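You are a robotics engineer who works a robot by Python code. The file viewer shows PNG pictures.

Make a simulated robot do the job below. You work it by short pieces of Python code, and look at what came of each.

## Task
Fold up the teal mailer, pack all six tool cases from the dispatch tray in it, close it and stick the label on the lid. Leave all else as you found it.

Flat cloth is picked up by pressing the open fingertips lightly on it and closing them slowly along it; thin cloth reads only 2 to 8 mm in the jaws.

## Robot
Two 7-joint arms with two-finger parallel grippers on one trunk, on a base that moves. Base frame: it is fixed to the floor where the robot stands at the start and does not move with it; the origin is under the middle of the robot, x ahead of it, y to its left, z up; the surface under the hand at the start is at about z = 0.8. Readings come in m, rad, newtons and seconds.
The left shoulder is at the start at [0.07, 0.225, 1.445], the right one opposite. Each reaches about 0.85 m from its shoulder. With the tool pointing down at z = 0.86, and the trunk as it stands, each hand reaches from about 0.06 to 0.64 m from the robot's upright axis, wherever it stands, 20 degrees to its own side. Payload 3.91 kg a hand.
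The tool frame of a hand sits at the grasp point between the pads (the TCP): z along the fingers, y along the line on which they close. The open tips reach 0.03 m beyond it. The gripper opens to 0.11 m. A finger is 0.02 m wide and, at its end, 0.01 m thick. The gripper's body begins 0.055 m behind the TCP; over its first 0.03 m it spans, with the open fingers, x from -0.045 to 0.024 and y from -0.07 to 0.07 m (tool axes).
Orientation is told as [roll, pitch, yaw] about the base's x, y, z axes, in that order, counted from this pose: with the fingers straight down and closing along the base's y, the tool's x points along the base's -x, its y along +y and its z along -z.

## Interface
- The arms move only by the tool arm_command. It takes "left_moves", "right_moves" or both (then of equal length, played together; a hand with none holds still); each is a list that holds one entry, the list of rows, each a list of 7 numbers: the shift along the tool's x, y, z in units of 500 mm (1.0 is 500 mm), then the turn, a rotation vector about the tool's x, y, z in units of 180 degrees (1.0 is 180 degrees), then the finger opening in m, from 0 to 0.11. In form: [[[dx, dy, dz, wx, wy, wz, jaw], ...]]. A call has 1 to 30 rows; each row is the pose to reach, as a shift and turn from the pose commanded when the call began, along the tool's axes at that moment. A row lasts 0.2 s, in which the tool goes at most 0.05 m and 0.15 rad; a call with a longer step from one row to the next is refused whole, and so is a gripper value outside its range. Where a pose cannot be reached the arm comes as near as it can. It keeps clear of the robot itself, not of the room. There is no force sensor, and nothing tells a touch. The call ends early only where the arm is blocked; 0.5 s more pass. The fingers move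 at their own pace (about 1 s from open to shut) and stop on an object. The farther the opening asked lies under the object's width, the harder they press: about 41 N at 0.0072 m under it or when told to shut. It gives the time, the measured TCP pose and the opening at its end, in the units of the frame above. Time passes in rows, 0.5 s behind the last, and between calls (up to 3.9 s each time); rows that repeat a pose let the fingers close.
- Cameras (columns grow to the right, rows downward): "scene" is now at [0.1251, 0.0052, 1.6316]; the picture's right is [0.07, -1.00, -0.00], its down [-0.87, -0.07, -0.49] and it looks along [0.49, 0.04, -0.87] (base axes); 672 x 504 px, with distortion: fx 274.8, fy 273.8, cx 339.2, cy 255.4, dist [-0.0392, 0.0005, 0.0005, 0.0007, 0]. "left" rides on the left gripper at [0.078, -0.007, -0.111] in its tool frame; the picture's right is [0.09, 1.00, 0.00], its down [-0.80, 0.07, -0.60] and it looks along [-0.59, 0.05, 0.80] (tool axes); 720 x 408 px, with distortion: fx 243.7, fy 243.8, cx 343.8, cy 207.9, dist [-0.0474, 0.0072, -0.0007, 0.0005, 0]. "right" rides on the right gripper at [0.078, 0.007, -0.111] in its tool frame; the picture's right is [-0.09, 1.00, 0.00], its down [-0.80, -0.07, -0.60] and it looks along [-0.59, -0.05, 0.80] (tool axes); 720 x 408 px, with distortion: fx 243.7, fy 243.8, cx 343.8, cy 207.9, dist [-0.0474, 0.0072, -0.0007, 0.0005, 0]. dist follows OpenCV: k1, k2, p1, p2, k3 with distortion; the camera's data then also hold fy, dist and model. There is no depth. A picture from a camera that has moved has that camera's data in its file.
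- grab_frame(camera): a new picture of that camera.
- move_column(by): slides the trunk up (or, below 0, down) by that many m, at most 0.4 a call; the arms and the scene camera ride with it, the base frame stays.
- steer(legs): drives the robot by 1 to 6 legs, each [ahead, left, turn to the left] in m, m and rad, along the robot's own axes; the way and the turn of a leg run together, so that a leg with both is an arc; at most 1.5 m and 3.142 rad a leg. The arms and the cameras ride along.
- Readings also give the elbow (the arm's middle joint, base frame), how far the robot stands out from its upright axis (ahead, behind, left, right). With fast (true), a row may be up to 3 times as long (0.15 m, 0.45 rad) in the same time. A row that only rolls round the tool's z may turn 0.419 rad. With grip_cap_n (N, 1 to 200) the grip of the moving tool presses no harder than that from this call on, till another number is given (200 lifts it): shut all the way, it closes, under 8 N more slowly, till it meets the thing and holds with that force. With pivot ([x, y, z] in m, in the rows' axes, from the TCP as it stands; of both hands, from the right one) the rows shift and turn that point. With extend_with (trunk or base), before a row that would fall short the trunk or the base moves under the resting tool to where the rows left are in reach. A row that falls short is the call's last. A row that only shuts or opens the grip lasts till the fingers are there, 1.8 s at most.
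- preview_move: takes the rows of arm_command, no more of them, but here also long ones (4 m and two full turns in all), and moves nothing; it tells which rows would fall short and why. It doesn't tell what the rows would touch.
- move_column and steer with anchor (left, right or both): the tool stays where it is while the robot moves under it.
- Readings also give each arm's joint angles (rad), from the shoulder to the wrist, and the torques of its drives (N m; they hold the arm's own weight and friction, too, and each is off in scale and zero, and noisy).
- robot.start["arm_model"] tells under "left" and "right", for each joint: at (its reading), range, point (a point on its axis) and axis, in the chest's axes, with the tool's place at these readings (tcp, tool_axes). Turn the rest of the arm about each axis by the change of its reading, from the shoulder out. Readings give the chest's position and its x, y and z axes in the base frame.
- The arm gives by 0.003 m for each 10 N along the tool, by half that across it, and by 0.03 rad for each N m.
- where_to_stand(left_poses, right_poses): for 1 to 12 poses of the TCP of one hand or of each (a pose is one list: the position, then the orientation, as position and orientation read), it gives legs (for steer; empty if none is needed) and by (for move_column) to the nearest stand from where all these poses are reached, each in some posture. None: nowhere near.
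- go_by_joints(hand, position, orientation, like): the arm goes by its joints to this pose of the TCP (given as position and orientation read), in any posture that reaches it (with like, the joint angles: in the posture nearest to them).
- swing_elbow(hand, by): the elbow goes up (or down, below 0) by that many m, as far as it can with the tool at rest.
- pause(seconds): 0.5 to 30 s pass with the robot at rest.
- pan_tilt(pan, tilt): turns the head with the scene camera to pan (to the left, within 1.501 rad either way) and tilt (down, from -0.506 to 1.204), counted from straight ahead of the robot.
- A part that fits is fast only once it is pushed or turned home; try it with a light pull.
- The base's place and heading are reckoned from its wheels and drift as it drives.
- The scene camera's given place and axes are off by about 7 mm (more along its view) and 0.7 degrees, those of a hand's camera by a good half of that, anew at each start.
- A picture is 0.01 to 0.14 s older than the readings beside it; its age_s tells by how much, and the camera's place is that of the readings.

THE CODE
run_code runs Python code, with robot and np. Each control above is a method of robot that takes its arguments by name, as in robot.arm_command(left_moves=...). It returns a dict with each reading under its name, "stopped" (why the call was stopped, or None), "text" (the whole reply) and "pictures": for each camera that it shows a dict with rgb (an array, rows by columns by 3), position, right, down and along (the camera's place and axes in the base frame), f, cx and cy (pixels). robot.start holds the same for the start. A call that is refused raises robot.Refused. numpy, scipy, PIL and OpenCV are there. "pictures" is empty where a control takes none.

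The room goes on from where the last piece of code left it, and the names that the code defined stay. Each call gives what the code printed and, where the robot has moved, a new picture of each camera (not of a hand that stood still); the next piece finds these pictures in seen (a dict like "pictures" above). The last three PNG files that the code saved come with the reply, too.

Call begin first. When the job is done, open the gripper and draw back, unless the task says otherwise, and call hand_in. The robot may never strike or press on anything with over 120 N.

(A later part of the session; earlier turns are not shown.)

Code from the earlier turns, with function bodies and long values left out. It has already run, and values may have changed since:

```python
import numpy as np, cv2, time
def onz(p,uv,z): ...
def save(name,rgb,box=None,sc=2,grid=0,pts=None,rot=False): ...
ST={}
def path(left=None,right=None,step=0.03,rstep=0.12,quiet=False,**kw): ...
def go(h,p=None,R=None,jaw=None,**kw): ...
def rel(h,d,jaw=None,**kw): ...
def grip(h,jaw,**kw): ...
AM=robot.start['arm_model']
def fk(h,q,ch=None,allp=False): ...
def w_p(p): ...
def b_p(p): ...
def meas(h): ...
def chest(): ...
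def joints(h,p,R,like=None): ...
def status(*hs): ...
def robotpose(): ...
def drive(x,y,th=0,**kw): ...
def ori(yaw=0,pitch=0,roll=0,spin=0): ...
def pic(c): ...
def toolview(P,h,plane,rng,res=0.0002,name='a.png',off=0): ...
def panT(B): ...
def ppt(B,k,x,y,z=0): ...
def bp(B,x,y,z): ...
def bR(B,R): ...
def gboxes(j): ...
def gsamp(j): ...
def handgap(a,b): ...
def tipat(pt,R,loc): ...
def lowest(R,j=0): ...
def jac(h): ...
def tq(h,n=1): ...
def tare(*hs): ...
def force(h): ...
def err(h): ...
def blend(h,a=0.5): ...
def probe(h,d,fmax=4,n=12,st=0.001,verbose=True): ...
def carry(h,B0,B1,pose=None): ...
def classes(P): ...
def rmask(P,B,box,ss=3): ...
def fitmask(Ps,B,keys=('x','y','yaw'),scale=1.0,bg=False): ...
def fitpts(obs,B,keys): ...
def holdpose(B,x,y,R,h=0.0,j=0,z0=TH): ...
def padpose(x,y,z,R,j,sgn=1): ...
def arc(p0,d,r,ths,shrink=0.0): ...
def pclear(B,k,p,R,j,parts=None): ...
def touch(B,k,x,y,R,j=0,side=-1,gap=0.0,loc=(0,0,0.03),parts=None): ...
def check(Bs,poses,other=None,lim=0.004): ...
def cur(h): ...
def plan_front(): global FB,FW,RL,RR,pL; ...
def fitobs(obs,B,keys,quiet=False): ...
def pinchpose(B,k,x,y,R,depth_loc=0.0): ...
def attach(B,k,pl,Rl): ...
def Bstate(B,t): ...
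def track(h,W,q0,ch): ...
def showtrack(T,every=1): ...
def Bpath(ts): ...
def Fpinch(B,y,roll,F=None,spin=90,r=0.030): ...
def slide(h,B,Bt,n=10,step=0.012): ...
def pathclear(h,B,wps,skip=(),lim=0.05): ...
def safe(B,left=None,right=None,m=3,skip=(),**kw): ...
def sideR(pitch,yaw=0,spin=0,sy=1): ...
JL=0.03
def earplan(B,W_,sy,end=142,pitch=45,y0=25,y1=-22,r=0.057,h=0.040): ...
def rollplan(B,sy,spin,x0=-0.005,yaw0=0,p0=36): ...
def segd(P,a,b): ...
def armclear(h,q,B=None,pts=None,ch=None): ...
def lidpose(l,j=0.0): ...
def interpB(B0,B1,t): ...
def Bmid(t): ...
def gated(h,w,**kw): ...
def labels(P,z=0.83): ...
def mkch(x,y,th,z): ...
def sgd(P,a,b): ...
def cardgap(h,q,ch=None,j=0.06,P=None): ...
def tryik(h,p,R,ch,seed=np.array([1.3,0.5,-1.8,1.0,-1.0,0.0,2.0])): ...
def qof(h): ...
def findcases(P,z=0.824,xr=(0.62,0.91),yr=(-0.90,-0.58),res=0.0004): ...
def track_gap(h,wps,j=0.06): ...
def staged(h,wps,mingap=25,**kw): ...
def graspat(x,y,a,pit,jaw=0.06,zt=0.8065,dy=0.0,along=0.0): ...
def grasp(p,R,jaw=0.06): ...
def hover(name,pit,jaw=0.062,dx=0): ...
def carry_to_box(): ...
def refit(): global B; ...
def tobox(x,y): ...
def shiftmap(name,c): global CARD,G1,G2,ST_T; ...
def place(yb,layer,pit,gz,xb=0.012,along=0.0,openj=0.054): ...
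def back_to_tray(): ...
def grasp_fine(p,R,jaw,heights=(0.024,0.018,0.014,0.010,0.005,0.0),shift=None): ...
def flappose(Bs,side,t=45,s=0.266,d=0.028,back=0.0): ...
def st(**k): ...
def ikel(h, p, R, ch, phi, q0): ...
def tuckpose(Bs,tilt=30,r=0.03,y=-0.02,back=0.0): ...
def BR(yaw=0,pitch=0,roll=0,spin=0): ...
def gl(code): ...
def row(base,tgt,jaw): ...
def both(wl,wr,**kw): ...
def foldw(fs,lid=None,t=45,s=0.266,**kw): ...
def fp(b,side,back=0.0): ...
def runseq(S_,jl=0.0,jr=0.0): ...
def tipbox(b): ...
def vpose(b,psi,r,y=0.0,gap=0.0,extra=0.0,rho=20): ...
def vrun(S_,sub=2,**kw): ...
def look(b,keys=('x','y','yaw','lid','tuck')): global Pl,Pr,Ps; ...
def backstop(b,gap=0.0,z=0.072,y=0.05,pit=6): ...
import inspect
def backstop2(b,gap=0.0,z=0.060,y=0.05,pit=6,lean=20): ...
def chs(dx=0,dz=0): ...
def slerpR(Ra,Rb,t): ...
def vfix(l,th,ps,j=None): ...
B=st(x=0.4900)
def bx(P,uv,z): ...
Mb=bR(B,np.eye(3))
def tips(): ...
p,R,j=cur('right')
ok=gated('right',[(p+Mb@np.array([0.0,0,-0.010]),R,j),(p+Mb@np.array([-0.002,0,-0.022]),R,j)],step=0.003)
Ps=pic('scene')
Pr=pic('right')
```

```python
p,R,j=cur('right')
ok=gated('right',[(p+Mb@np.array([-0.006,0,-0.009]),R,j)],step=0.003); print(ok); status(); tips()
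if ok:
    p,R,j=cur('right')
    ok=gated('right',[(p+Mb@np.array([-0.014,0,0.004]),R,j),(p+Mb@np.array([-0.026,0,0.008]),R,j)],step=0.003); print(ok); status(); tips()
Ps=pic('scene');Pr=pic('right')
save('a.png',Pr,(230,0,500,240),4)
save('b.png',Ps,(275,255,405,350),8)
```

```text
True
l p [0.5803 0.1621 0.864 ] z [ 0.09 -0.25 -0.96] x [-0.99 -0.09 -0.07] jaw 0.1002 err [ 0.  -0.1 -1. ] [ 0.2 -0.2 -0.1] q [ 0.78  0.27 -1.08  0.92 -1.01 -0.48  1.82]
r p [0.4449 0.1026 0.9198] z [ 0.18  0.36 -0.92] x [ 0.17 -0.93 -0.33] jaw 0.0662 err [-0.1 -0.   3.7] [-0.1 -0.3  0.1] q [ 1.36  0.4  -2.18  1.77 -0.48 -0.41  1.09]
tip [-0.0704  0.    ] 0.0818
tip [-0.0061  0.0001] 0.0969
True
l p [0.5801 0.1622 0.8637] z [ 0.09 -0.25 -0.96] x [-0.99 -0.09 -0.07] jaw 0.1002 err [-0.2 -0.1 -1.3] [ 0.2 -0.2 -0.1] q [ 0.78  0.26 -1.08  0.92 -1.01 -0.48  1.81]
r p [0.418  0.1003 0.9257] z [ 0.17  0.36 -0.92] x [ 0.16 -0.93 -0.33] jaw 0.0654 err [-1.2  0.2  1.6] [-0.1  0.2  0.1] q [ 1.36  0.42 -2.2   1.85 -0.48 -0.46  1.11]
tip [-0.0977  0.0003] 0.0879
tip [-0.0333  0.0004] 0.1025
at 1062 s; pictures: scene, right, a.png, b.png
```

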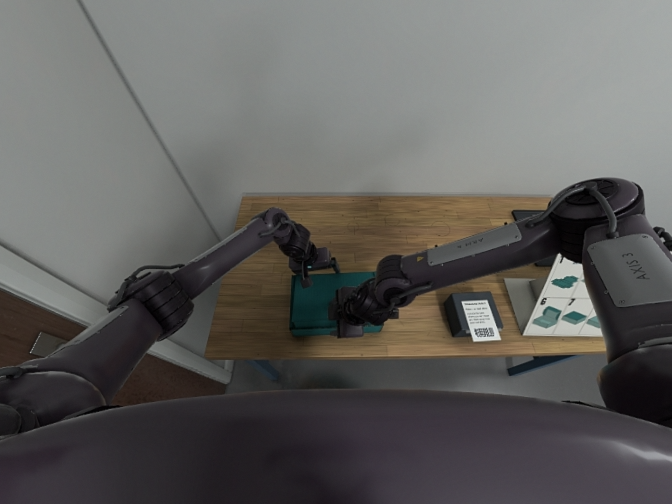

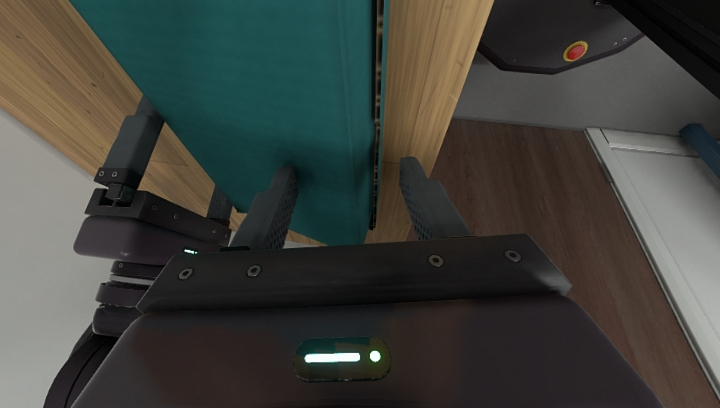

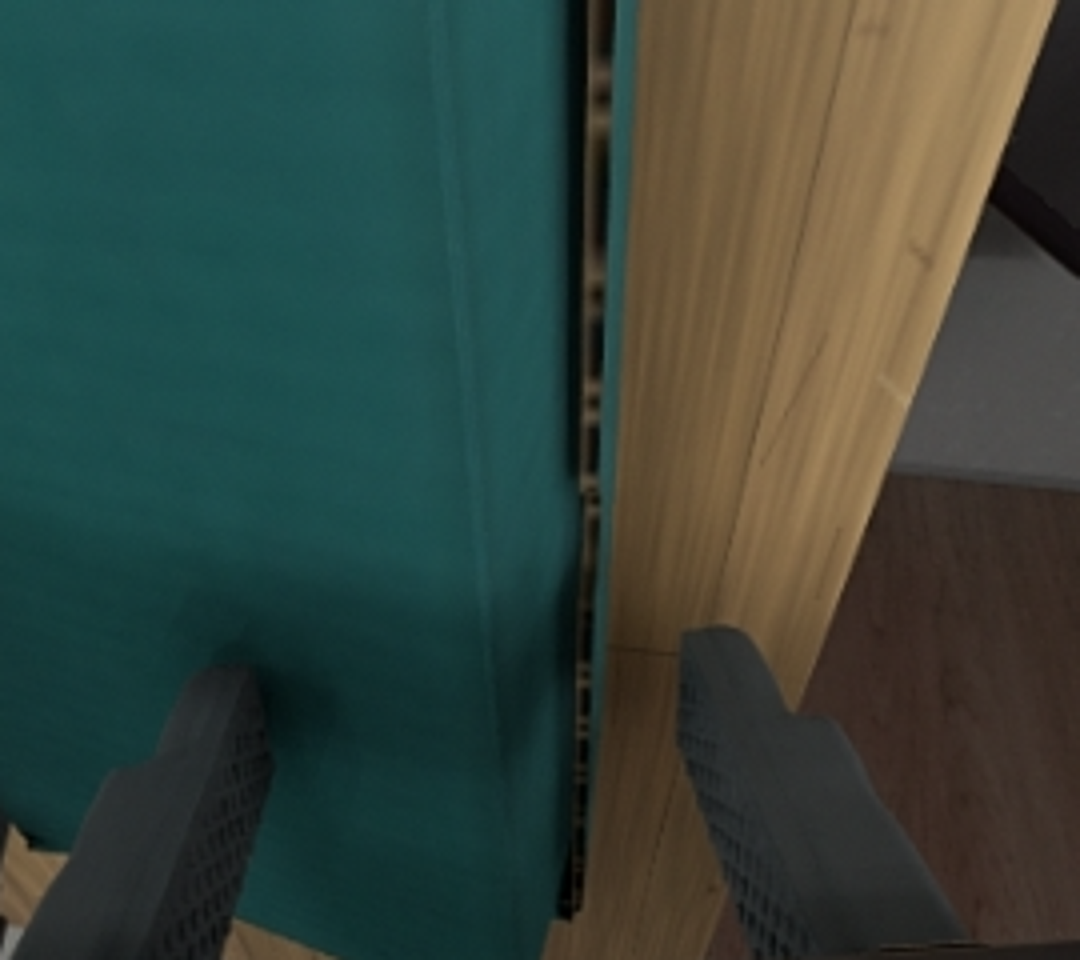

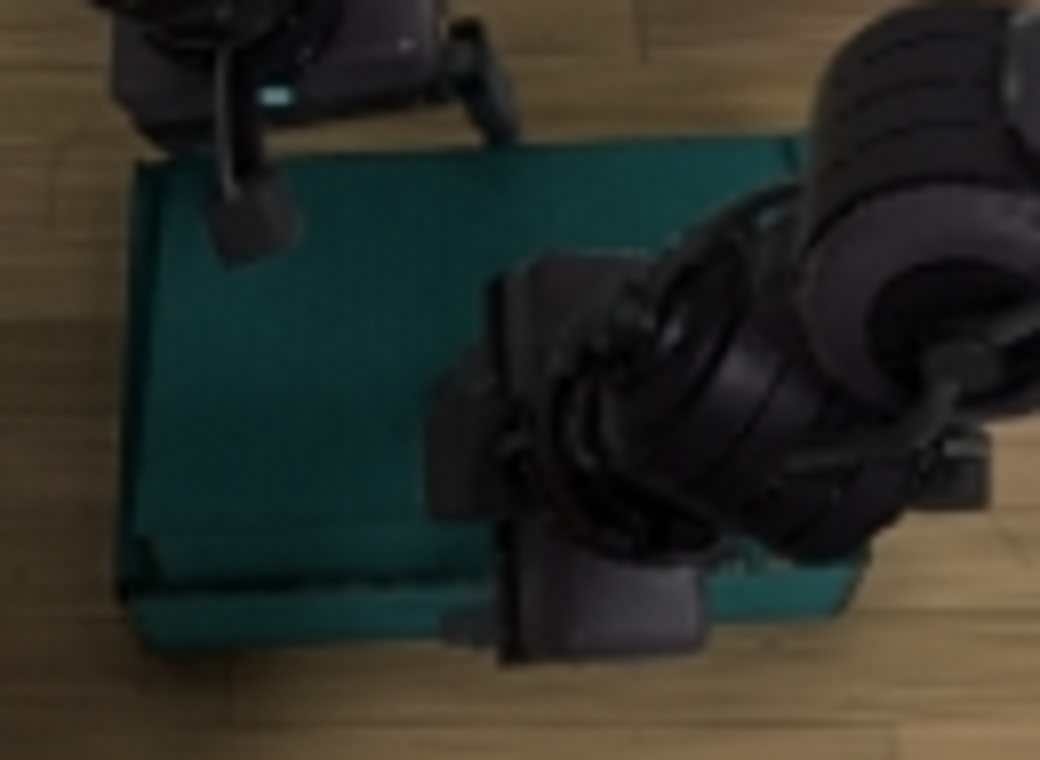

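```python
p,R,j=cur('right')
p0_=p.copy()
for d in [(-0.012,0.002),(-0.013,-0.012),(-0.014,-0.024),(-0.014,-0.030)]:
    ok=gated('right',[(p0_+Mb@np.array([d[0],0,d[1]]),R,j)],step=0.004)
    e=(meas('right')[0]-cur('right')[0])*1000
    print(d,ok,np.round(e,1)); tips()
    if not ok or e[2]>7: break
Ps=pic('scene');Pr=pic('right');Pl=pic('left')
save('a.png',Pr,(180,0,500,240),3.5)
save('b.png',Ps,(275,255,405,350),8)
```

```text
(-0.012, 0.002) True [-1.1 -1.7  1.7]
tip [-0.1098 -0.0015] 0.09
tip [-0.0455 -0.0015] 0.1047
(-0.013, -0.012) True [-2.1 -1.5  4.1]
tip [-0.1118 -0.0013] 0.0784
tip [-0.0474 -0.0012] 0.093
(-0.014, -0.024) True [-1.7 -0.3  3.5]
tip [-0.1123 -0.0001] 0.0658
tip [-0.0479  0.0001] 0.0804
(-0.014, -0.03) True [-1.2 -0.3  3.6]
tip [-0.1118 -0.0001] 0.0599
tip [-0.0474  0.0001] 0.0745
at 1066 s; pictures: scene, right, a.png, b.png
```

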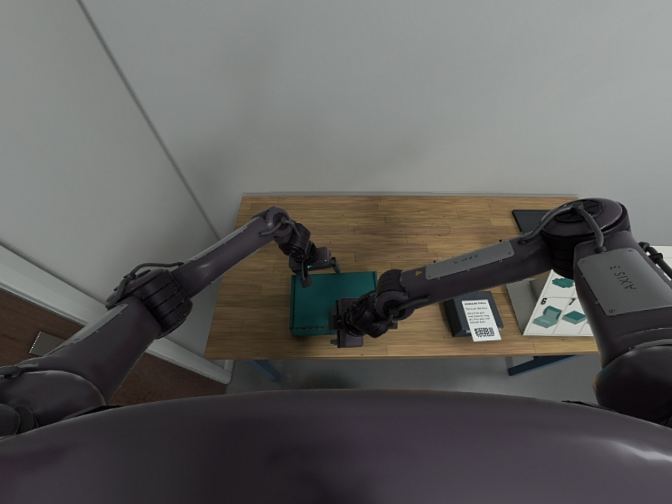

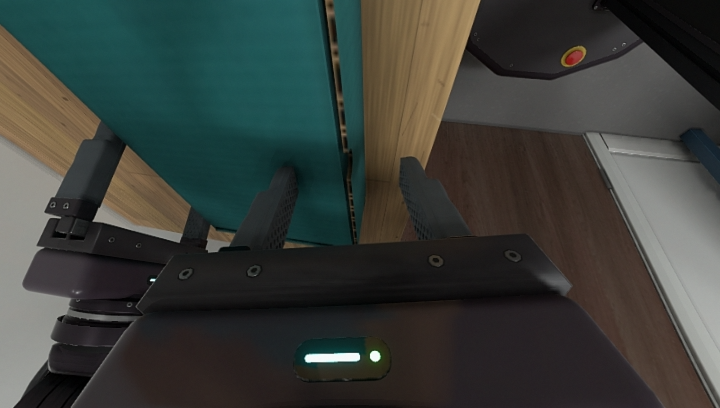

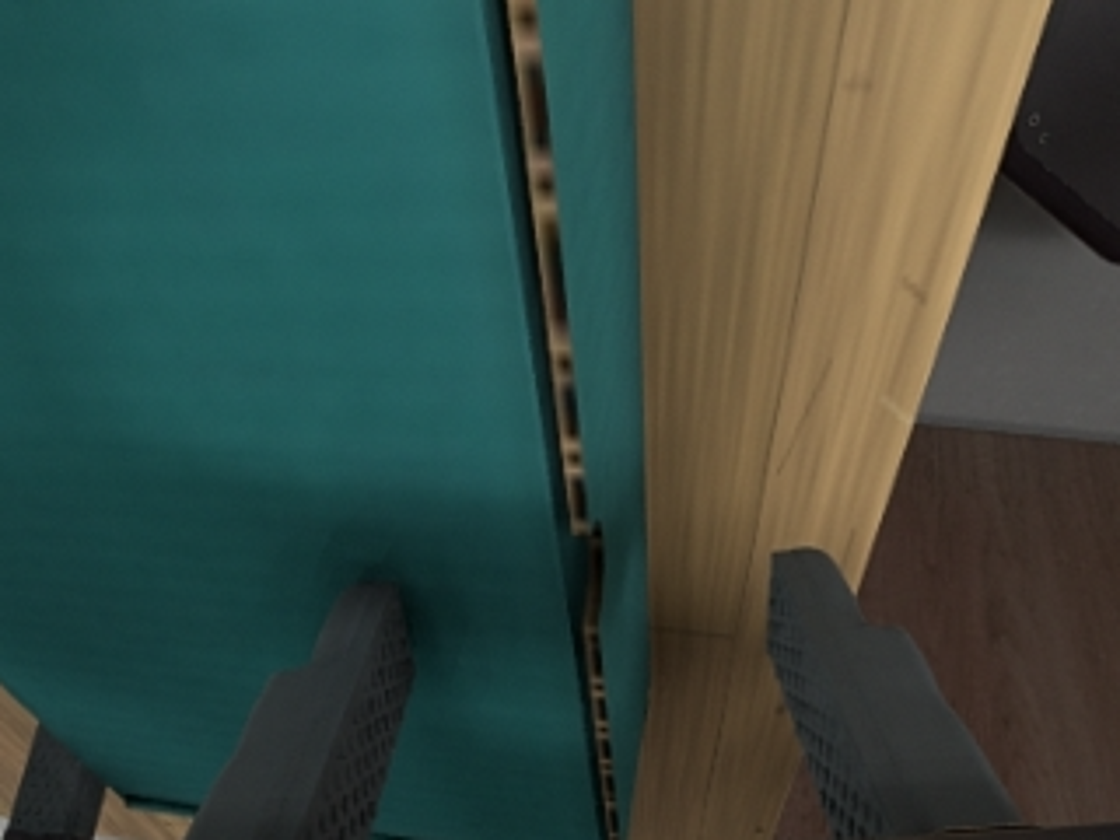

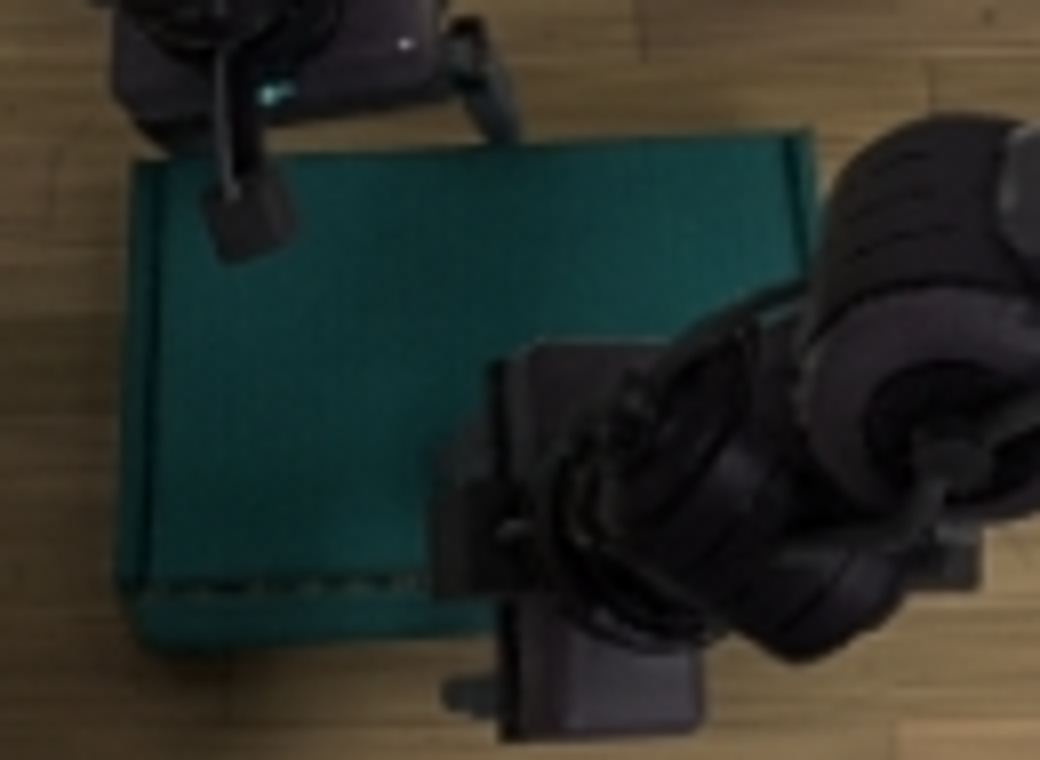

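```python
for d in [(-0.014,-0.033),(-0.014,-0.036),(-0.014,-0.0385)]:
    ok=gated('right',[(p0_+Mb@np.array([d[0],0,d[1]]),R,j)],step=0.003)
    e=(meas('right')[0]-cur('right')[0])*1000
    print(d,ok,np.round(e,1)); tips()
    if not ok or e[2]>6: break
Pr1=pic('right'); save('c.png',Pr1,(180,0,500,240),3.5)
robot.pause(seconds=1.0)
ok=gated('right',[(p0_+Mb@np.array([-0.014,0,-0.015]),R,j)],step=0.004); tips()
Ps=pic('scene');Pr=pic('right');Pl=pic('left')
save('a.png',Pr,(180,0,500,240),3.5)
save('b.png',Ps,(275,255,405,350),8)
```

```text
(-0.014, -0.033) True [-0.5 -1.4  3. ]
tip [-0.1112 -0.0013] 0.0563
tip [-0.0468 -0.0011] 0.0709
(-0.014, -0.036) True [-2.6 -0.5  5.5]
tip [-0.1131 -0.0001] 0.0558
tip [-0.0488  0.0001] 0.0705
(-0.014, -0.0385) True [-2.7 -0.5  7.5]
tip [-0.113  -0.0001] 0.0551
tip [-0.0488  0.    ] 0.0702
tip [-0.1136 -0.0017] 0.0736
tip [-0.0492 -0.0013] 0.088
at 1070 s; pictures: scene, right, c.png, a.png, b.png
```

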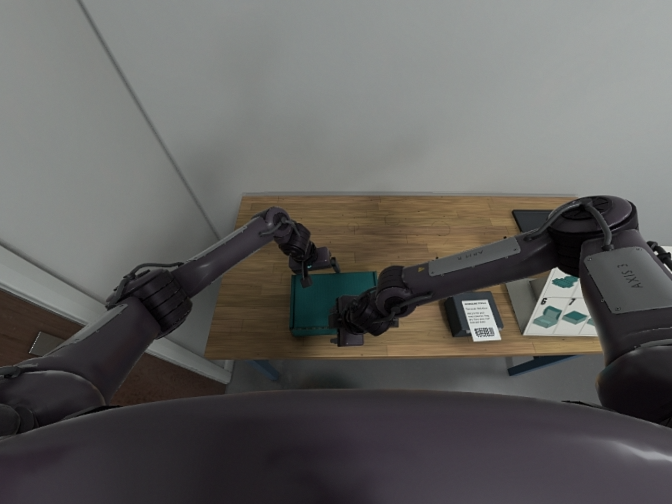

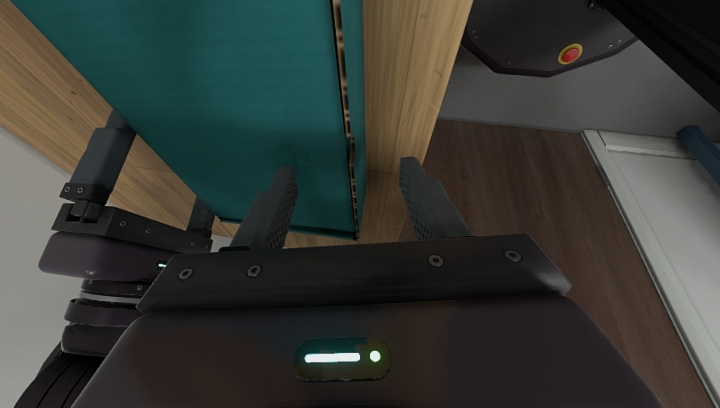

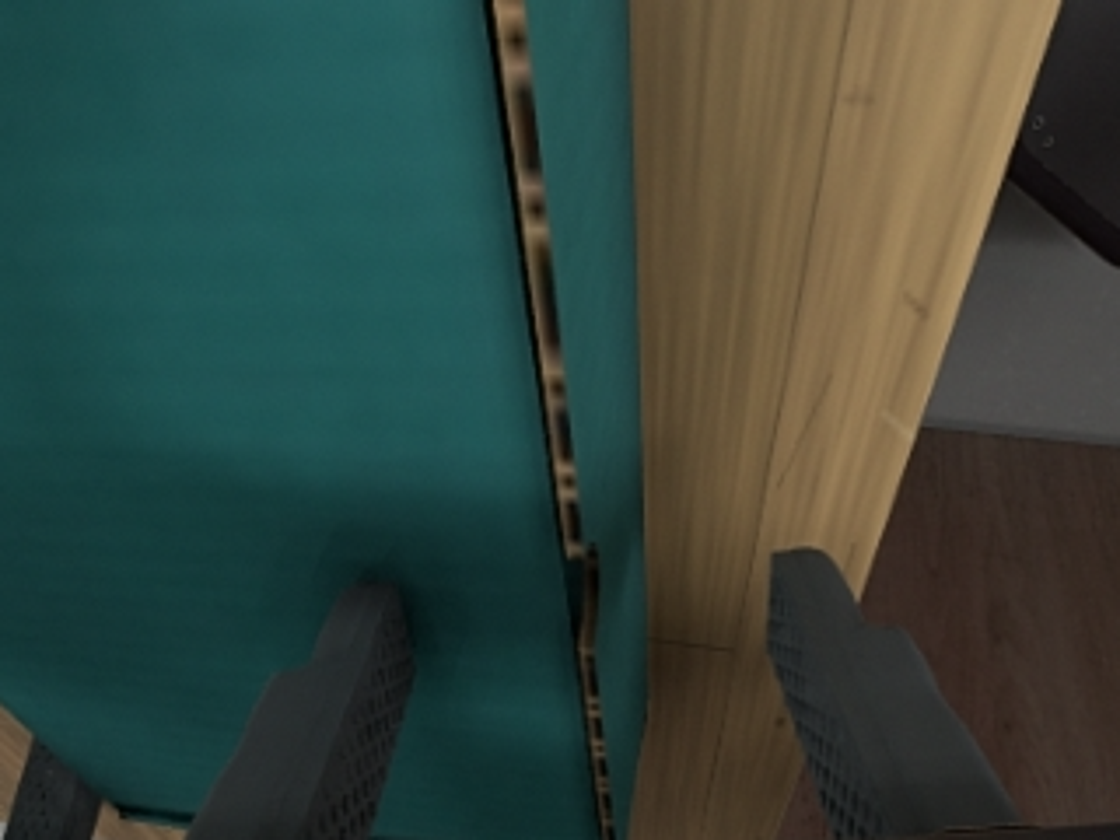

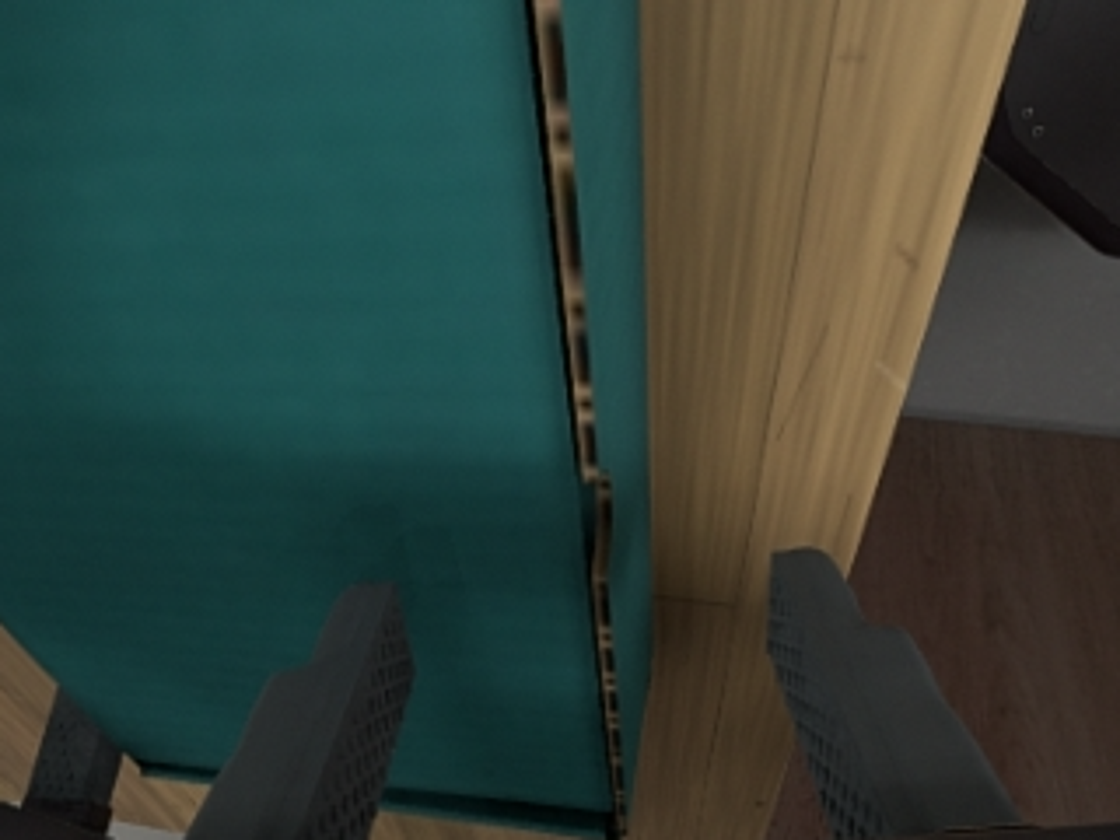

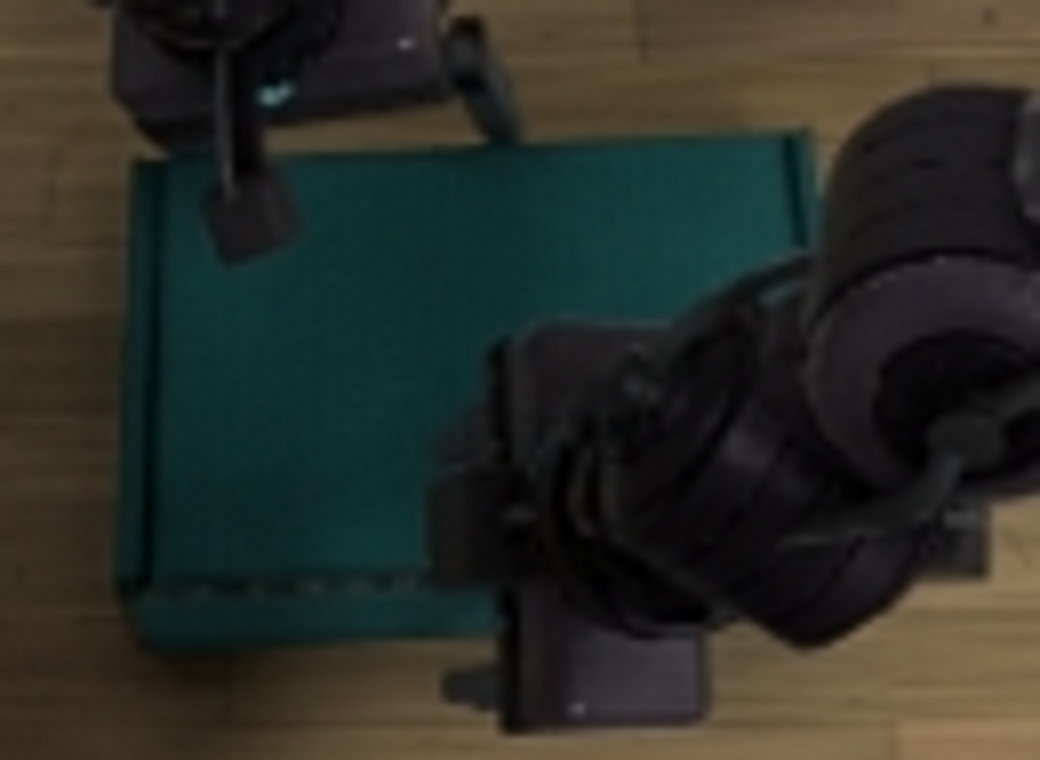

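```python
B=st(lid=90.3,tuck=89.5,wL=89,wR=89)
pL,RL_,jL=cur('left')
wl=[(pL+Mb@np.array([0.012,0,0.0]),RL_,0.10),(pL+Mb@np.array([0.012,0.02,0.08]),RL_,0.10),(bp(B,0.02,0.22,0.19),BR(-30,15),0.10)]
print(pathclear('left',B,wl)); print([handgap(w,cur('right')) for w in wl])
ok=gated('left',wl,step=0.015); print(ok)
p,R,j=cur('right')
wr=[(p+np.array([0,0,0.06]),R,j),(bp(B,-0.06,-0.20,0.20),BR(60,0),0.08)]
print(pathclear('right',B,wr))
showtrack(track('right',wr,qof('right'),chest()))
ok=gated('right',wr,step=0.02); print(ok); status()
Ps=pic('scene');Pr=pic('right');Pl=pic('left')
save('a.png',Ps,(260,230,540,370),4)
```

```text
[(5.9, 'B', 'tip-'), (12.5, 'B', 'tip-'), (32.0, 'SL', 'tip+')]
[np.float64(60.3), np.float64(86.7), np.float64(152.7)]
True
[(21.8, 'lid', 'tip-'), (99, '', '')]
   [ 1.39  0.49 -2.09  1.99 -0.63 -0.5   1.17] 0.0 0.48 [ 0.41 -0.25  1.34]
   [ 1.59  0.81 -2.09  1.97 -1.09 -0.18  1.6 ] 0.0 0.37 [ 0.37 -0.34  1.4 ]
True
l p [0.4883 0.3281 0.9919] z [ 0.23 -0.11 -0.97] x [-0.88  0.4  -0.25] jaw 0.1002 err [-1.1 -1.3  1.9] [-0.1  0.3 -0. ] q [ 0.68  1.   -1.01  1.86 -1.17 -0.52  1.64]
r p [ 0.4494 -0.0949  1.0022] z [-0. -0. -1.] x [-0.41 -0.91  0.  ] jaw 0.0803 err [0.5 1.3 2.2] [-0.   0.1  0.2] q [ 1.56  0.82 -2.06  1.98 -1.11 -0.19  1.6 ]
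at 1078 s; pictures: scene, right, left, a.png
```

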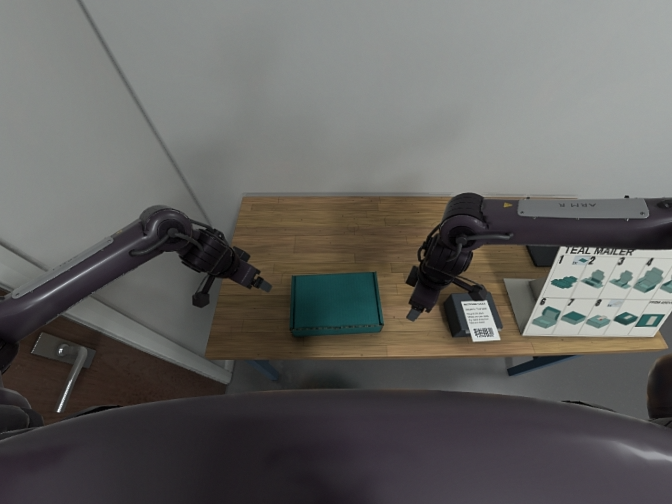

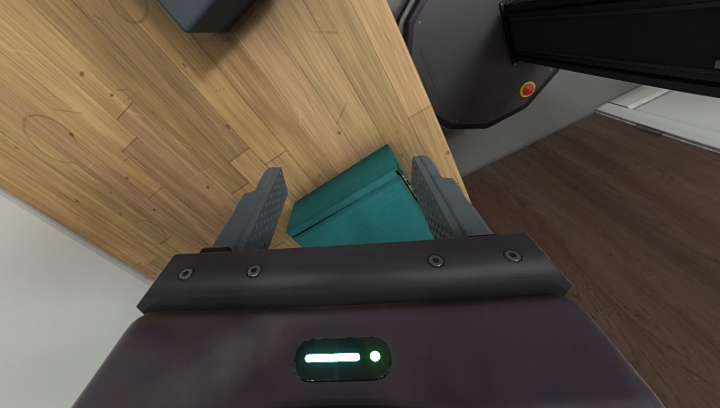

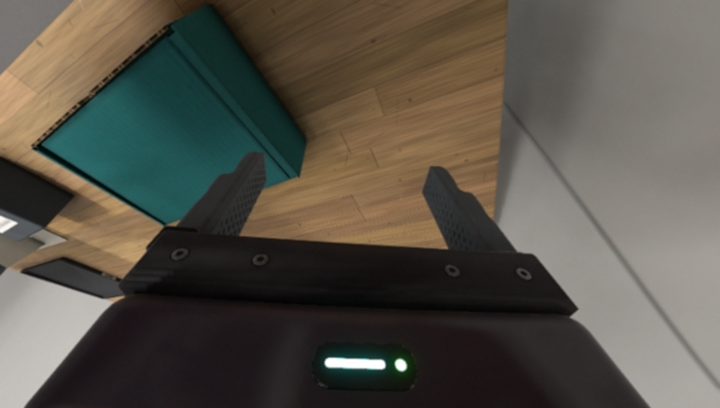

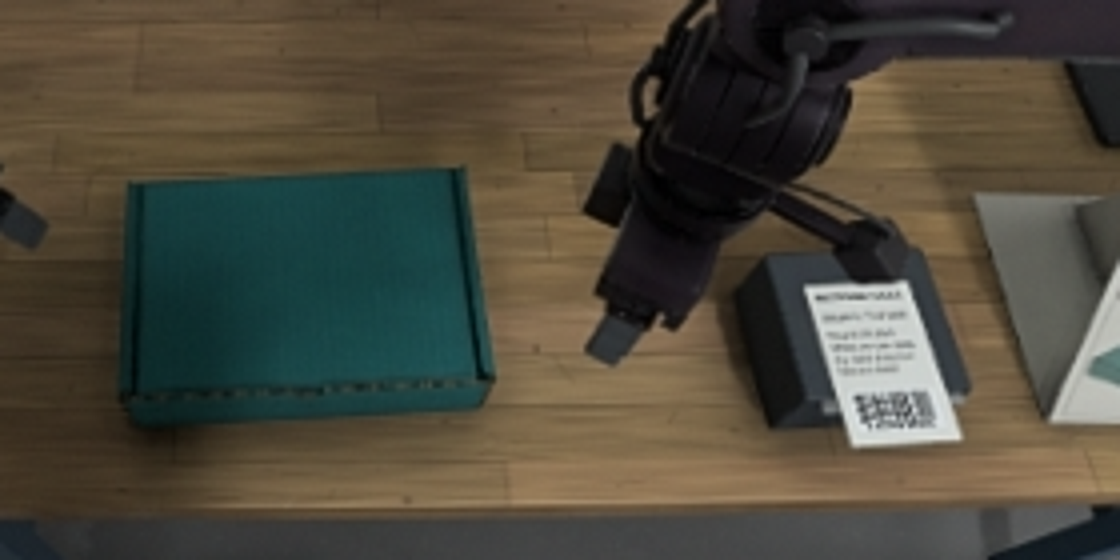

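```python
def sp(u,v): return (260+u/4,230+v/4)
for n,uv in [('farL',sp(806,286)),('farR',sp(906,283)),('nearL',sp(850,446)),('nearR',sp(963,440))]:
    print(n,np.round(onz(Ps,uv,0.865),4))
for uv in [sp(300,511),sp(900,503)]: print('edge',np.round(onz(Ps,uv,0.80),4))
for uv in [sp(128,185),sp(464,168),sp(120,400),sp(495,380)]: print('box',np.round(onz(Ps,uv,0.8705),4))
b=fitmask([Ps,Pr,Pl],B,('x','y','yaw'),1.0,bg=True)
print(ori(0,90,0,90).round(2)); print(ori(0,90,0,-90).round(2))
print(AM['right'] if False else '', JL if 'JL' in globals() else '')
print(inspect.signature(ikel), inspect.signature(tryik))
print(tryik('right',np.array([0.38,-0.30,0.865]),ori(0,90,0,90),mkch(-0.25,-0.05,0.06,1.40)))
```

```text
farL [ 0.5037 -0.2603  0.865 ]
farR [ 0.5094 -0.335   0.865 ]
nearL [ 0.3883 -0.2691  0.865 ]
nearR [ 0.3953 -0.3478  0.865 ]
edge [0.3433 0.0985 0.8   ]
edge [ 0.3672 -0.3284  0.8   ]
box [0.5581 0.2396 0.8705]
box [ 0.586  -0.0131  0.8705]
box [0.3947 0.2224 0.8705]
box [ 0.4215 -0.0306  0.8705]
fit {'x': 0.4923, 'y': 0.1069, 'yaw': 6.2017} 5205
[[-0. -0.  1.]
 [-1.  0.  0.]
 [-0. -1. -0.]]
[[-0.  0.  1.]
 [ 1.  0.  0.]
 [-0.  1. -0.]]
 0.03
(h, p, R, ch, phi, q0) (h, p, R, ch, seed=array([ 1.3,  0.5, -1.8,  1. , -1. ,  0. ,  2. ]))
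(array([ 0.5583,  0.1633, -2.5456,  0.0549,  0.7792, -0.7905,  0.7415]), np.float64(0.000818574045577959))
at 1078 s; pictures: none, as the robot has not moved
```

```python
B=b
rng={h:np.array([j['range'] for j in robot.start['arm_model'][h]['joints']]) if 'joints' in robot.start['arm_model'][h] else None for h in ('left','right')}
print(robot.start['arm_model']['right'].keys() if hasattr(robot.start['arm_model']['right'],'keys') else type(robot.start['arm_model']['right']))
print(rng)
print(ikel('right',np.array([0.38,-0.30,0.865]),ori(0,90,0,90),mkch(-0.15,-0.05,0.06,1.30),0.3,qof('right')))
```

```text
dict_keys(['at', 'range', 'point', 'axis', 'slides', 'tcp', 'tool_axes'])
{'left': None, 'right': None}
(array([-0.311 , -0.0522,  0.1965,  1.5276, -0.1525,  0.3531, -1.6132]), np.float64(3.466030985997109e-13), np.float64(0.04925037391007686), 2)
at 1078 s; pictures: none, as the robot has not moved
```

```python
rng={h:np.array(robot.start['arm_model'][h]['range']) for h in ('left','right')}
print(rng['right'])
def marg(h,q): return float(np.min(np.minimum(q-rng[h][:,0],rng[h][:,1]-q)))
PL_=np.array([0.382,-0.31,0.865])
import itertools,time
t0=time.time(); res=[]
for spin in (90,-90):
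  for rx,ry,cz in [(-0.15,-0.05,1.30),(-0.15,-0.15,1.30),(-0.10,0.07,1.35),(-0.2,-0.1,1.25),(-0.2,0.05,1.25)]:
    ch=mkch(rx,ry,0.06,cz); out=[]
    for phi in (-0.3,0.0,0.3,0.6,0.9,1.2):
        q,e,m,_=ikel('right',PL_,ori(5,85,0,spin),ch,phi,qof('right'))
        if e<1e-3: out.append((round(marg('right',q),2),phi,np.round(q,2)))
    print(spin,rx,ry,cz); 
    for o in out: print('    ',o)
print(time.time()-t0)
```

```text
[[-1.1519  2.9671]
 [-0.4014  2.5656]
 [-2.5656  2.5656]
 [ 0.0349  2.5133]
 [-1.4661  1.4661]
 [-2.0071  2.0071]
 [-3.002   3.002 ]]
90 -0.15 -0.05 1.3
     (0.31, -0.3, array([-0.29, -0.09,  0.35,  1.56, -0.39,  0.2 , -1.67]))
     (0.32, 0.0, array([-0.29, -0.08,  0.34,  1.56, -0.39,  0.2 , -1.67]))
     (0.32, 0.3, array([-0.29, -0.08,  0.34,  1.56, -0.38,  0.2 , -1.66]))
     (0.32, 0.6, array([-0.29, -0.08,  0.33,  1.56, -0.38,  0.21, -1.66]))
     (0.33, 0.9, array([-0.29, -0.07,  0.33,  1.56, -0.37,  0.21, -1.66]))
     (0.33, 1.2, array([-0.29, -0.07,  0.33,  1.56, -0.37,  0.21, -1.65]))
90 -0.15 -0.15 1.3
     (0.43, -0.3, array([-0.32,  0.03, -0.12,  1.58,  0.1 ,  0.22, -1.55]))
     (0.44, 0.0, array([-0.32,  0.03, -0.12,  1.58,  0.1 ,  0.22, -1.54]))
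     (0.44, 0.3, array([-0.32,  0.04, -0.13,  1.58,  0.11,  0.22, -1.54]))
     (0.44, 0.6, array([-0.32,  0.04, -0.13,  1.58,  0.11,  0.22, -1.54]))
     (0.45, 0.9, array([-0.32,  0.05, -0.14,  1.58,  0.12,  0.22, -1.53]))
     (0.45, 1.2, array([-0.32,  0.05, -0.14,  1.58,  0.13,  0.22, -1.53]))
90 -0.1 0.07 1.35
     (0.32, -0.3, array([-0.06, -0.08,  0.99,  1.19, -1.04,  0.17, -1.98]))
     (0.32, 0.0, array([-0.07, -0.08,  0.98,  1.19, -1.03,  0.17, -1.98]))
     (0.32, 0.3, array([-0.07, -0.08,  0.98,  1.19, -1.03,  0.18, -1.97]))
     (0.32, 0.6, array([-0.07, -0.08,  0.97,  1.19, -1.02,  0.18, -1.97]))
     (0.33, 0.9, array([-0.08, -0.08,  0.97,  1.2 , -1.02,  0.19, -1.97]))
     (0.33, 1.2, array([-0.08, -0.07,  0.96,  1.2 , -1.02,  0.19, -1.96]))
90 -0.2 -0.1 1.25
     (0.38, -0.3, array([-0.22, -0.02,  0.11,  1.64, -0.14,  0.06, -1.59]))
     (0.38, 0.0, array([-0.22, -0.02,  0.11,  1.64, -0.14,  0.06, -1.59]))
     (0.39, 0.3, array([-0.22, -0.01,  0.1 ,  1.64, -0.13,  0.06, -1.58]))
     (0.39, 0.6, array([-0.22, -0.01,  0.1 ,  1.64, -0.13,  0.06, -1.58]))
     (0.4, 0.9, array([-0.22, -0.01,  0.09,  1.64, -0.12,  0.06, -1.57]))
     (0.4, 1.2, array([-0.22, -0.  ,  0.09,  1.64, -0.12,  0.06, -1.57]))
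90 -0.2 0.05 1.25
     (0.37, -0.3, array([-0.04, -0.03,  0.68,  1.47, -0.7 ,  0.02, -1.67]))
     (0.37, 0.0, array([-0.04, -0.03,  0.67,  1.48, -0.7 ,  0.02, -1.66]))
     (0.37, 0.3, array([-0.04, -0.03,  0.67,  1.48, -0.69,  0.02, -1.66]))
     (0.38, 0.6, array([-0.04, -0.03,  0.66,  1.48, -0.69,  0.02, -1.66]))
     (0.38, 0.9, array([-0.05, -0.02,  0.66,  1.48, -0.68,  0.03, -1.65]))
     (0.38, 1.2, array([-0.05, -0.02,  0.65,  1.48, -0.68,  0.03, -1.65]))
-90 -0.15 -0.05 1.3
     (0.31, -0.3, array([-0.29, -0.09,  0.35,  1.56, -0.39,  0.2 ,  1.47]))
     (0.32, 0.0, array([-0.29, -0.08,  0.34,  1.56, -0.39,  0.2 ,  1.47]))
     (0.32, 0.3, array([-0.29, -0.08,  0.34,  1.56, -0.38,  0.2 ,  1.48]))
     (0.32, 0.6, array([-0.29, -0.08,  0.33,  1.56, -0.38,  0.21,  1.48]))
     (0.33, 0.9, array([-0.29, -0.07,  0.33,  1.56, -0.37,  0.21,  1.49]))
     (0.33, 1.2, array([-0.29, -0.07,  0.32,  1.56, -0.37,  0.21,  1.49]))
-90 -0.15 -0.15 1.3
     (0.43, -0.3, array([-0.32,  0.03, -0.12,  1.58,  0.1 ,  0.22,  1.59]))
     (0.44, 0.0, array([-0.32,  0.04, -0.12,  1.58,  0.1 ,  0.22,  1.6 ]))
     (0.44, 0.3, array([-0.32,  0.04, -0.13,  1.58,  0.11,  0.22,  1.6 ]))
     (0.44, 0.6, array([-0.32,  0.04, -0.13,  1.58,  0.11,  0.22,  1.61]))
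     (0.45, 0.9, array([-0.32,  0.05, -0.14,  1.58,  0.12,  0.22,  1.61]))
     (0.45, 1.2, array([-0.32,  0.05, -0.14,  1.58,  0.13,  0.22,  1.61]))
-90 -0.1 0.07 1.35
-90 -0.2 -0.1 1.25
     (0.38, -0.3, array([-0.22, -0.02,  0.11,  1.64, -0.14,  0.06,  1.55]))
     (0.38, 0.0, array([-0.22, -0.02,  0.11,  1.64, -0.14,  0.06,  1.56]))
     (0.39, 0.3, array([-0.22, -0.01,  0.1 ,  1.64, -0.13,  0.06,  1.56]))
     (0.39, 0.6, array([-0.22, -0.01,  0.1 ,  1.64, -0.13,  0.06,  1.56]))
     (0.4, 0.9, array([-0.22, -0.01,  0.09,  1.64, -0.12,  0.06,  1.57]))
     (0.4, 1.2, array([-0.22, -0.  ,  0.09,  1.64, -0.12,  0.06,  1.57]))
-90 -0.2 0.05 1.25
7.598049163818359
at 1078 s; pictures: none, as the robot has not moved
```

```python
qs=np.array([-0.3,0.04,0.0,1.58,0.0,0.22,1.55])
Pp=bp(B,-0.066,-0.017,0.09)
for rx,ry,cz in [(-0.10,0.07,1.30),(-0.10,0.0,1.30),(-0.05,0.0,1.30),(-0.05,0.07,1.35),(-0.12,-0.05,1.30)]:
    ch=mkch(rx,ry,0.06,cz); print(rx,ry,cz)
    for nm,p,R in [('pick',PL_,ori(5,88,0,-90)),('place',Pp,BR(0,72,0,-90))]:
        for phi in (0,15,30):
            q,e,m,_=ikel('right',p,R,ch,phi,qs)
            print('   ',nm,phi,round(e,4),round(marg('right',q),2),np.round(q,2))
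```

```text
-0.1 0.07 1.3
    pick 0 0.0 0.27 [-0.12 -0.13  0.96  1.4  -1.01  0.17  1.29]
    pick 15 0.0 0.39 [-0.27 -0.01  0.71  1.45 -0.77  0.32  1.47]
    pick 30 0.0 0.54 [-0.39  0.14  0.48  1.49 -0.47  0.42  1.67]
    place 0 0.0 0.45 [-0.06  0.05 -0.76  1.56  0.7  -0.24  1.63]
    place 15 0.0 0.59 [ 0.09  0.18 -0.98  1.53  0.84 -0.36  1.8 ]
    place 30 0.0 0.5 [ 0.26  0.28 -1.22  1.51  0.96 -0.5   1.97]
-0.1 0.0 1.3
    pick 0 0.0 0.22 [-0.3  -0.18  0.65  1.55 -0.73  0.26  1.37]
    pick 15 0.0 0.39 [-0.41 -0.01  0.42  1.59 -0.45  0.35  1.56]
    pick 30 0.0 0.59 [-0.48  0.19  0.19  1.61 -0.13  0.4   1.77]
    place 0 0.0 0.33 [ 0.08 -0.07 -0.94  1.35  0.85 -0.27  1.68]
    place 15 0.0 0.43 [ 0.23  0.03 -1.15  1.32  0.97 -0.42  1.85]
    place 30 0.0 0.41 [ 0.39  0.09 -1.38  1.3   1.06 -0.58  2.02]
-0.05 0.0 1.3
    pick 0 0.0 0.12 [-0.36 -0.28  0.78  1.62 -0.88  0.27  1.31]
    pick 15 0.0 0.28 [-0.5  -0.12  0.53  1.66 -0.6   0.38  1.48]
    pick 30 0.0 0.48 [-0.6   0.08  0.31  1.69 -0.28  0.45  1.68]
    place 0 0.0 0.39 [ 0.02 -0.01 -1.06  1.45  0.98 -0.27  1.67]
    place 15 0.0 0.35 [ 0.19  0.07 -1.28  1.42  1.11 -0.43  1.82]
    place 30 0.0 0.24 [ 0.36  0.12 -1.51  1.39  1.22 -0.61  1.96]
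-0.05 0.07 1.35
    pick 0 0.0 0.24 [-0.09 -0.13  1.15  1.18 -1.23  0.18  1.07]
    pick 15 0.0 0.34 [-0.24 -0.06  0.88  1.25 -1.    0.38  1.24]
    pick 30 0.0 0.46 [-0.37  0.06  0.62  1.32 -0.7   0.53  1.45]
    place 0 0.0 0.51 [-0.11  0.1  -0.88  1.47  0.8  -0.14  1.75]
    place 15 0.0 0.51 [ 0.05  0.21 -1.12  1.44  0.96 -0.28  1.91]
    place 30 0.0 0.38 [ 0.23  0.28 -1.38  1.41  1.09 -0.44  2.06]
-0.12 -0.05 1.3
    pick 0 0.0 0.29 [-0.36 -0.11  0.37  1.59 -0.44  0.3   1.45]
    pick 15 0.0 0.49 [-0.42  0.08  0.14  1.61 -0.14  0.34  1.65]
    pick 30 0.0 0.69 [-0.42  0.29 -0.08  1.6   0.17  0.34  1.87]
    place 0 0.0 0.2 [ 0.22 -0.21 -0.99  1.11  0.89 -0.27  1.76]
    place 15 0.0 0.27 [ 0.35 -0.13 -1.2   1.08  0.97 -0.44  1.94]
    place 30 0.0 0.33 [ 0.48 -0.07 -1.42  1.07  1.02 -0.62  2.12]
at 1078 s; pictures: none, as the robot has not moved
```

```python
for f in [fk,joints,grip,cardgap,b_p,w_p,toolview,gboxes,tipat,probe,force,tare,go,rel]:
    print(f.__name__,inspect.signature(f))
print(fk('right',qof('right')) if True else '')
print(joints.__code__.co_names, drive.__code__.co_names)
```

```text
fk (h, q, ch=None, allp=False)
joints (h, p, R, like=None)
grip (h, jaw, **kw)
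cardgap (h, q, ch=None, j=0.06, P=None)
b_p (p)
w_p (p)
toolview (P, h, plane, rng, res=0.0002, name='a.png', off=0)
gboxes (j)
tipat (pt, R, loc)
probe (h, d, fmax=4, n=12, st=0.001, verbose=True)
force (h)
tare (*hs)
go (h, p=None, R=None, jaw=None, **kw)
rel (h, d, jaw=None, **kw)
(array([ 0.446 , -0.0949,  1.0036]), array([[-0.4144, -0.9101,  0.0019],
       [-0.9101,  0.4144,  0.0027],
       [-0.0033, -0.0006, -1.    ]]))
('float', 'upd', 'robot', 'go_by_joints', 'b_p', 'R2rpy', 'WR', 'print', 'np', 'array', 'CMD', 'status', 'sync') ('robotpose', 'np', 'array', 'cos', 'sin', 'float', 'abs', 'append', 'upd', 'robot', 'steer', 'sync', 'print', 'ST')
at 1078 s; pictures: none, as the robot has not moved
```

```python
pL,RL_,jL=cur('left'); p,R,j=cur('right')
ok=path(left=[(pL+np.array([0,0,0.08]),RL_,0.10)],right=[(p+np.array([0,0,0.08]),R,0.05)],step=0.03,quiet=True); print(ok)
if ok:
    x,y,th=robotpose()
    drive(x-0.28*np.cos(th),y-0.28*np.sin(th),th)
    print(robotpose()); status()
    ch=chest(); 
    Ppre=np.array([0.20,-0.30,1.02]); Rpre=ori(5,88,0,-90)
    q1,e,m,_=ikel('right',Ppre,Rpre,ch,22,qs); print(np.round(q1,2),e,marg('right',q1))
    q0=qof('right')
    for t in np.linspace(0,1,9):
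        q=q0+(q1-q0)*t; pp,RR_2=fk('right',q,ch); print(np.round(pp,3),np.round(RR_2[:,2],2))
```

```text
True
None [-0.223   0.0587  0.057 ] [0.494, 0.265, 0.554, 0.519]
[-0.223   0.0587  0.057 ]
l p [0.2141 0.3101 1.072 ] z [ 0.23 -0.11 -0.97] x [-0.88  0.4  -0.26] jaw 0.1002 err [0. 0. 0.] [0. 0. 0.] q [ 0.91  1.05 -1.05  1.99 -1.36 -0.4   1.85]
r p [ 0.172  -0.1138  1.0829] z [-0.01  0.01 -1.  ] x [-0.42 -0.91 -0.  ] jaw 0.0504 err [0. 0. 0.] [0. 0. 0.] q [ 1.72  0.89 -1.96  2.1  -1.28 -0.05  1.66]
[-0.5  -0.09  0.69  1.78 -0.71  0.31  1.6 ] 1.2273296937683014e-11 0.30782243779491464
[ 0.171 -0.115  1.082] [-0.01  0.01 -1.  ]
[0.155 0.009 1.095] [-0.08  0.29 -0.95]
[0.134 0.117 1.14 ] [-0.17  0.59 -0.79]
[0.135 0.185 1.212] [-0.21  0.84 -0.5 ]
[0.177 0.196 1.28 ] [-0.11  0.98 -0.14]
[0.25  0.141 1.304] [0.15 0.97 0.17]
[0.314 0.026 1.255] [0.51 0.8  0.3 ]
[ 0.312 -0.13   1.144] [0.84 0.49 0.22]
[ 0.2  -0.3   1.02] [ 1.    0.09 -0.03]
at 1082 s; pictures: scene, right, left
```

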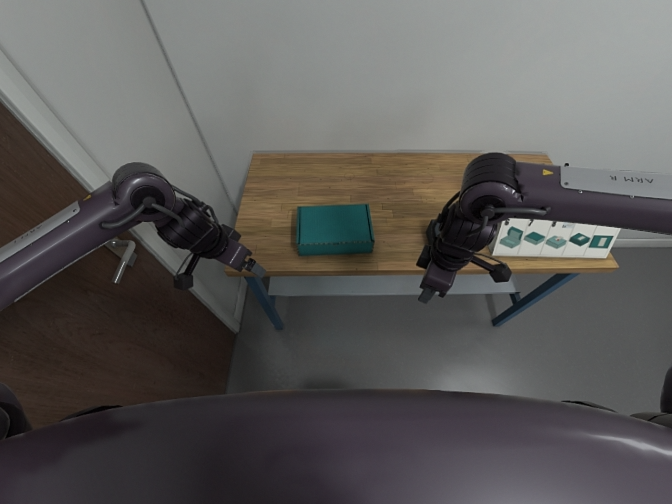

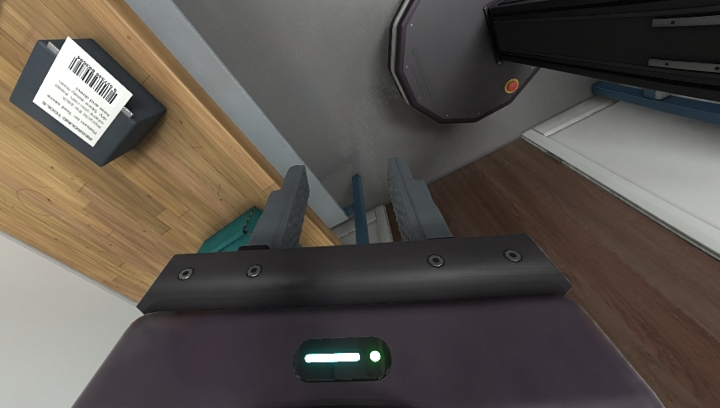

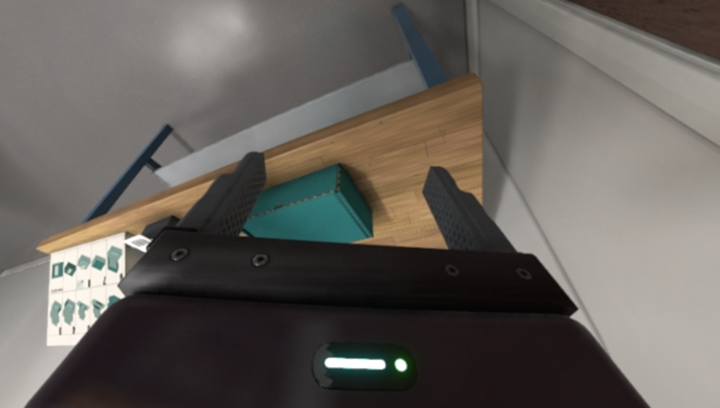

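```python
ch=chest(); Pm=np.array([0.22,-0.22,1.03])
print(np.round(ori(5,0,0,90),2))
qa=qof('right')
for th in (0,20,40,60,75,88):
    s=''
    q=qa.copy()
    for phi in (110,90,75,60,45,30,15):
        q,e,m,_=ikel('right',Pm,ori(5,th,0,90),ch,phi,q)
        el=fk('right',q,ch,allp=True)
        s+=f' {phi}:{marg("right",q):.2f}{"!" if e>1e-3 else ""}'
    print(th,s,np.round(q,2))
print(ST.get('right_elbow') if hasattr(ST,'get') else '')
```

```text
[[ 0.09 -1.    0.  ]
 [-1.   -0.09  0.  ]
 [ 0.    0.   -1.  ]]
0  110:0.23 90:-0.04 75:-0.24 60:-0.30! 45:-0.30! 30:-0.30! 15:-0.30! [ 0.08  0.44  0.16  1.78 -1.77 -1.06  0.1 ]
20  110:0.44 90:0.39 75:0.21 60:0.04 45:-0.14 30:-0.30! 15:-0.30! [-0.01  0.22  0.38  1.95 -1.77 -1.22 -0.1 ]
40  110:0.02 90:0.32 75:0.33 60:0.33 45:0.34 30:0.34 15:0.35 [-0.41  0.1   0.39  2.16 -0.77 -0.95 -1.02]
60  110:0.39 90:0.38 75:0.37 60:0.36 45:0.36 30:0.36 15:0.37 [-0.6   0.01  0.35  2.14 -0.43 -0.45 -1.36]
75  110:-0.30! 90:-0.30! 75:-0.30! 60:-0.30! 45:-0.30! 30:-0.30! 15:-0.30! [ 0.23  0.74 -1.    1.98 -1.77 -2.31  1.66]
88  110:-0.30! 90:-0.30! 75:-0.30! 60:-0.30! 45:-0.30! 30:-0.30! 15:-0.30! [ 0.32  0.77 -1.09  1.97 -1.77 -2.31  1.77]
[0.0308, -0.3763, 1.4311]
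at 1082 s; pictures: none, as the robot has not moved
```

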